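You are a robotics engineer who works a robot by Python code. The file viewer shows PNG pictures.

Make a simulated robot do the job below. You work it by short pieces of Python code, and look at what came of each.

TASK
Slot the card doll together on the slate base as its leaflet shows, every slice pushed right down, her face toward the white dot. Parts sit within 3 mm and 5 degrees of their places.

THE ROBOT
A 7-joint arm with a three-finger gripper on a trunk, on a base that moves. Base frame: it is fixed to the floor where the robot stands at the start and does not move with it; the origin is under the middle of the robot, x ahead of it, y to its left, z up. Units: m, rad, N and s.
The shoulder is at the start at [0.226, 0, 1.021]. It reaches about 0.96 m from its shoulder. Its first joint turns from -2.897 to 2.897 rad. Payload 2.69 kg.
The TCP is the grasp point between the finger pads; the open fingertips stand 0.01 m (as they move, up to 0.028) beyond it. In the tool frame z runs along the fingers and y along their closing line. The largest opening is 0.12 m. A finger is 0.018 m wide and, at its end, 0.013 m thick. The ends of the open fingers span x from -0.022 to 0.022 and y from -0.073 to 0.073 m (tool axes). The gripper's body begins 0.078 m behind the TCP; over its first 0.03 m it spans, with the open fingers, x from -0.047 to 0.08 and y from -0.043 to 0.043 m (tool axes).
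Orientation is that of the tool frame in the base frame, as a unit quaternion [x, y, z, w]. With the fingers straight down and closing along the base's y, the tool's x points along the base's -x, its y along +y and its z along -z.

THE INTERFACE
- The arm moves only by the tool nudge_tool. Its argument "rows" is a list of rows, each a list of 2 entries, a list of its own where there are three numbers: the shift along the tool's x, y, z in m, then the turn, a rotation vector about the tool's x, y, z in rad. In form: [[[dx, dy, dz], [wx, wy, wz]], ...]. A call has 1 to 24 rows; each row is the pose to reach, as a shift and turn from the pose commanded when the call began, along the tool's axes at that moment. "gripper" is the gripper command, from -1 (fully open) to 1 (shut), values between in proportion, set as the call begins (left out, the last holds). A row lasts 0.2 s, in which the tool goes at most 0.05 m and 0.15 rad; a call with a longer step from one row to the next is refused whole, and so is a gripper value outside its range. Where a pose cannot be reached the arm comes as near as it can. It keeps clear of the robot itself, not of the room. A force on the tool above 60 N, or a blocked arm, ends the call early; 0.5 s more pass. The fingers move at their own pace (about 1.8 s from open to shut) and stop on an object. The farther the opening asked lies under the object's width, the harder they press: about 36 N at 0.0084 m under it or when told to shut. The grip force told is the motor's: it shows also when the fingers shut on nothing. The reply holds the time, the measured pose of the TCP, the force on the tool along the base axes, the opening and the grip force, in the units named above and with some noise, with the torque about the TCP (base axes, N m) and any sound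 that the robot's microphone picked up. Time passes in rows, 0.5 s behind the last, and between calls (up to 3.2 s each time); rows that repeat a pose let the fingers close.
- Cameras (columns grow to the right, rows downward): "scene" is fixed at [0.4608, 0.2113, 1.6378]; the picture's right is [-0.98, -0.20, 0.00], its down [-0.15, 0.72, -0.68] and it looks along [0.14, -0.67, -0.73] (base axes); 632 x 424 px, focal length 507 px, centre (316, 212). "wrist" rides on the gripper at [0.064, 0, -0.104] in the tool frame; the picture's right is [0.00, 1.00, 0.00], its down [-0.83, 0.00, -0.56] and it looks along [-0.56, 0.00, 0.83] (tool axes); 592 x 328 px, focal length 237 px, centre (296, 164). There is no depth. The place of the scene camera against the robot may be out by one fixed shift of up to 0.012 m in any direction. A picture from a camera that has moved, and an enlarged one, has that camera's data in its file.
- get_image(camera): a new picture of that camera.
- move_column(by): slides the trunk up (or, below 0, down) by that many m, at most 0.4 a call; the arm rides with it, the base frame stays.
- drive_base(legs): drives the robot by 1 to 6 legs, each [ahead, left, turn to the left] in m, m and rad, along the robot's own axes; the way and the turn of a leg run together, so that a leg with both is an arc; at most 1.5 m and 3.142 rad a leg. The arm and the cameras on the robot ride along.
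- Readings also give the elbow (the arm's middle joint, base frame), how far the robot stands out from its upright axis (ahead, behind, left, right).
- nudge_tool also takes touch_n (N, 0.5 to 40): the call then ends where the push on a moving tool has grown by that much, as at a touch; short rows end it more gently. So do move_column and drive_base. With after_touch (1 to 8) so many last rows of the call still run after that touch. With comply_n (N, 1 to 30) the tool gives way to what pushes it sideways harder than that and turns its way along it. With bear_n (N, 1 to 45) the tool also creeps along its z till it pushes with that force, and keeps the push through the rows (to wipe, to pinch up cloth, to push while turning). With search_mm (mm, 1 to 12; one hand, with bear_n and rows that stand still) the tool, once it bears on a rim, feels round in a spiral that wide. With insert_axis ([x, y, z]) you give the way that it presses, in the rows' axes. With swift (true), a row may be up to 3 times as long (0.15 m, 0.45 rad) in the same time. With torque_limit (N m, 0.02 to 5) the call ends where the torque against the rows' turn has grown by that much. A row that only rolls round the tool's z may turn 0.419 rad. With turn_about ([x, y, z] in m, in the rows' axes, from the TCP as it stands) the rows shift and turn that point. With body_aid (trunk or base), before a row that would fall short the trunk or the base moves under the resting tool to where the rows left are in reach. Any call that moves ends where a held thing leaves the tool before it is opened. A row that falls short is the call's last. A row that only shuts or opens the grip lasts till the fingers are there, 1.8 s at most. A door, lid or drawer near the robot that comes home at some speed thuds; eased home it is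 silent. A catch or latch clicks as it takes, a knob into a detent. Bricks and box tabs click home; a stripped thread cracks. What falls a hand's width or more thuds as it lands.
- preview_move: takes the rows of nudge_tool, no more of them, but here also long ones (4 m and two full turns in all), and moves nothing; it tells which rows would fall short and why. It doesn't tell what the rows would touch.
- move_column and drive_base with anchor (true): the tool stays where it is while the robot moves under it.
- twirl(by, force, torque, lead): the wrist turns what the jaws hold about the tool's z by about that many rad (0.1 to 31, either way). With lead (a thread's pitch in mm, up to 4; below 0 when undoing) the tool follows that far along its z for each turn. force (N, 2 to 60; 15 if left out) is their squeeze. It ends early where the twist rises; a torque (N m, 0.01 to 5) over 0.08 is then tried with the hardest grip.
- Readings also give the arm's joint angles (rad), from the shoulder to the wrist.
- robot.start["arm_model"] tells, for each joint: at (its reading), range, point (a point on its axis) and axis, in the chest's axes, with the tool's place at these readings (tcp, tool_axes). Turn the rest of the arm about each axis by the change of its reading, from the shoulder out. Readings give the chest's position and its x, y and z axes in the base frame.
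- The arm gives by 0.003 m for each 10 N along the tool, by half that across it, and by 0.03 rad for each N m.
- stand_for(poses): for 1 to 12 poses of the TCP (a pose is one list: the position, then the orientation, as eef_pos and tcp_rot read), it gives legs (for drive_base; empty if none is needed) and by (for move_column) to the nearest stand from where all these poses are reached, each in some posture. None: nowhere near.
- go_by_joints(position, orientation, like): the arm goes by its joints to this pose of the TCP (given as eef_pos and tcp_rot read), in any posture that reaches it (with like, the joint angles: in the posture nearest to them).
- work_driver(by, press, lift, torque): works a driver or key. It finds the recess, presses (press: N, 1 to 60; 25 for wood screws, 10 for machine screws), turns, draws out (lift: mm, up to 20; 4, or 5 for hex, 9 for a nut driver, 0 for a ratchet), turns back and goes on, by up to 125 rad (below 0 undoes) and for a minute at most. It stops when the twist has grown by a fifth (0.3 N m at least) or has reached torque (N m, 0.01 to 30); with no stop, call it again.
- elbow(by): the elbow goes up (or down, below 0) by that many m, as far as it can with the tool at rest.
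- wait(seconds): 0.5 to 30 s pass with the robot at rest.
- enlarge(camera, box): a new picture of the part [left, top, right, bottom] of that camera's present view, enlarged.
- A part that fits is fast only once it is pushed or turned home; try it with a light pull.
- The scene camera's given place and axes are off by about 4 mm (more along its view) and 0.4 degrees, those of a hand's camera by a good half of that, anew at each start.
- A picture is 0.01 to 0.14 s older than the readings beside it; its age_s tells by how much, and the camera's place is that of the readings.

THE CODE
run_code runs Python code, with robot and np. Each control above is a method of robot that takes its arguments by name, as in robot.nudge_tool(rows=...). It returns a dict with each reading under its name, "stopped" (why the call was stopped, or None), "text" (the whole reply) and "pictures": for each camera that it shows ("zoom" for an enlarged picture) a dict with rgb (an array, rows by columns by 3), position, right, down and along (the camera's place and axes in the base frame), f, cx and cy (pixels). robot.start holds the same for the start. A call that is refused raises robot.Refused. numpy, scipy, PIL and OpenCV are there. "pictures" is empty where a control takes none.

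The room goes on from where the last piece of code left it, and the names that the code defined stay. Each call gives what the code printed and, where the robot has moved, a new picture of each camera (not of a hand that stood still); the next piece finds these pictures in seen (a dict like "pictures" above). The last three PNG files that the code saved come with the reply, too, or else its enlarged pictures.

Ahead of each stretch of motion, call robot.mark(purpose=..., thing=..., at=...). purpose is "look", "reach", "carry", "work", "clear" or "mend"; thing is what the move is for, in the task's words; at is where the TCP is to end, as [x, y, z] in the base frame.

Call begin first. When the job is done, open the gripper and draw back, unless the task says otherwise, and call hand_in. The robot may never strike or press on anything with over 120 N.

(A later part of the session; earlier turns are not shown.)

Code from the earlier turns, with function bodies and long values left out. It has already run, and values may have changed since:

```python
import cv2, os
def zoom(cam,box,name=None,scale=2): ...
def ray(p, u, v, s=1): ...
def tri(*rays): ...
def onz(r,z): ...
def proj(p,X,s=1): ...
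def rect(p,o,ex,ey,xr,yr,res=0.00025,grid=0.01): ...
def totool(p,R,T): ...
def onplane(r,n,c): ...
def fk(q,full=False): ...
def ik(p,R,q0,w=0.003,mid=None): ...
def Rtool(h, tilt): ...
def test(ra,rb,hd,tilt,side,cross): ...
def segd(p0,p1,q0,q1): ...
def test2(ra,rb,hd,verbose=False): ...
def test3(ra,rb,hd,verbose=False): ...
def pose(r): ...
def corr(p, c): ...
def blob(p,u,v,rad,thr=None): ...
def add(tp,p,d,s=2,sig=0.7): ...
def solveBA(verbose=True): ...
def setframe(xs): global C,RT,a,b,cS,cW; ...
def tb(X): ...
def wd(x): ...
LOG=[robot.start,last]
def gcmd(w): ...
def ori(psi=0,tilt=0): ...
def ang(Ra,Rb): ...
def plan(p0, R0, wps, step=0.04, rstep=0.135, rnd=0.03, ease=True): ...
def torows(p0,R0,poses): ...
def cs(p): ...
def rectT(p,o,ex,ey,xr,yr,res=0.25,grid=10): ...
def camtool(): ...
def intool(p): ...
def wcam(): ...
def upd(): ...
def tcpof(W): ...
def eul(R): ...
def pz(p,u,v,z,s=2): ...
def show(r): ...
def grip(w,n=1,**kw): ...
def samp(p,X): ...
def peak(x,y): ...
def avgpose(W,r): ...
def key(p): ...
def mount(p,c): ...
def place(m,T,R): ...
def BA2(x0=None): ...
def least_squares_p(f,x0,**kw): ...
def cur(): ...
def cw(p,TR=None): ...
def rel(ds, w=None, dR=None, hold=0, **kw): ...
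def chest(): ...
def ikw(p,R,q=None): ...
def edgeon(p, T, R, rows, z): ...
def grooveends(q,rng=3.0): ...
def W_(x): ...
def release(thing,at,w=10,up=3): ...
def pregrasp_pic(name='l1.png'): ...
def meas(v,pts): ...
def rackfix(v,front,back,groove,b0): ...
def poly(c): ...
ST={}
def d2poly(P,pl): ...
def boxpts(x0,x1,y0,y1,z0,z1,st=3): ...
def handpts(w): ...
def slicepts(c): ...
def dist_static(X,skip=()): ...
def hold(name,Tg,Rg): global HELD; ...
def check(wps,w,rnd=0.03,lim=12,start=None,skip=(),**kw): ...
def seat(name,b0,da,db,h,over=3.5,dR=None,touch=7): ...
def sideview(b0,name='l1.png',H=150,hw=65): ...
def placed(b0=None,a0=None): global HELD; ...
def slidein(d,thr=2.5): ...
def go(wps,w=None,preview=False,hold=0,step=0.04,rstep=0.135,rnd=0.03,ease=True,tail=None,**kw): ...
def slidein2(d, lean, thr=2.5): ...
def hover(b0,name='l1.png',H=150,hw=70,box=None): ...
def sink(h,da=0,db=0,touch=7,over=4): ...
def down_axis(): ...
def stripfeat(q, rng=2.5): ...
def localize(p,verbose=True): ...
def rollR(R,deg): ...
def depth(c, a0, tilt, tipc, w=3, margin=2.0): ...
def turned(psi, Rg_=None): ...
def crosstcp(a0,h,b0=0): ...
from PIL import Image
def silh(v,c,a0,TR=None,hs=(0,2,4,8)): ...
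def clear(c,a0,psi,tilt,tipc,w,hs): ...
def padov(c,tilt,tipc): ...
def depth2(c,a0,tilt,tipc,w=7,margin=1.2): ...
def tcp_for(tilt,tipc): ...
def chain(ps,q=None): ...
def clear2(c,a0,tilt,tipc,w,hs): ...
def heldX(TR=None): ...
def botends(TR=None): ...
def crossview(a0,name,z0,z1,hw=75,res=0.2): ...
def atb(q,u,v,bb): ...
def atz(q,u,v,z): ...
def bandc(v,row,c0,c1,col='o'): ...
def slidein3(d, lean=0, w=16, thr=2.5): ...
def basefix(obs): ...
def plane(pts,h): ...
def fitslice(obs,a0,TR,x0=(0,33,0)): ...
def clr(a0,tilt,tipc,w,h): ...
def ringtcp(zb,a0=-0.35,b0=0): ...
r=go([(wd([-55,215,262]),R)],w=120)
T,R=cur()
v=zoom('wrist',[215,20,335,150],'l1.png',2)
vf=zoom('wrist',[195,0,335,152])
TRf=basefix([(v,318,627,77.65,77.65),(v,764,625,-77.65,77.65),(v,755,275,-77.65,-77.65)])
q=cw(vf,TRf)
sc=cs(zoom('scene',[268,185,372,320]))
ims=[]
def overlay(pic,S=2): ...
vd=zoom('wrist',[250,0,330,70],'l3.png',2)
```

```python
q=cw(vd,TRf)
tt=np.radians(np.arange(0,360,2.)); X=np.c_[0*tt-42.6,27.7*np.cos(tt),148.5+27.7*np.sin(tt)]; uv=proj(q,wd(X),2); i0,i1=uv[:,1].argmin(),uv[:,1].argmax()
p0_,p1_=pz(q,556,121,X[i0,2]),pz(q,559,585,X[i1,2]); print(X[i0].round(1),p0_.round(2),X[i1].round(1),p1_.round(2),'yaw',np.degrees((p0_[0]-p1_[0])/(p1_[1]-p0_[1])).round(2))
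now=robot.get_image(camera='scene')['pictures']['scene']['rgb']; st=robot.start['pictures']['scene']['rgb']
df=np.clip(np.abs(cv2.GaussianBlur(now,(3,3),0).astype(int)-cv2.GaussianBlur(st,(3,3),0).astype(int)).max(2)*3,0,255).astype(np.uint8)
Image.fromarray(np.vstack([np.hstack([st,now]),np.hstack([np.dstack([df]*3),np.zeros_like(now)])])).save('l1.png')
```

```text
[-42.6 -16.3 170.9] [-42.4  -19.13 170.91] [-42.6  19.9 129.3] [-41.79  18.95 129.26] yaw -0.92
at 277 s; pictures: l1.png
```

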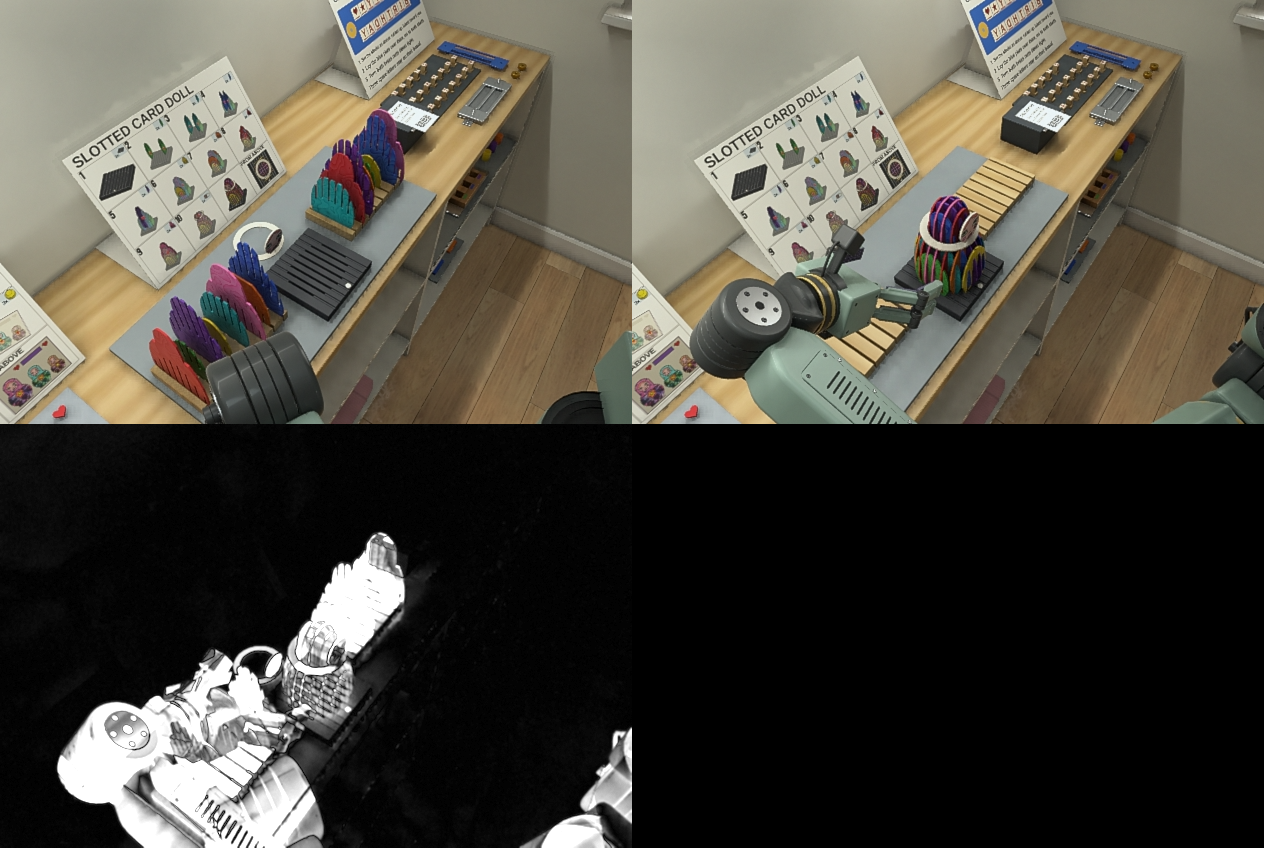

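Request:
hand_in()

```text
Handed in.
```

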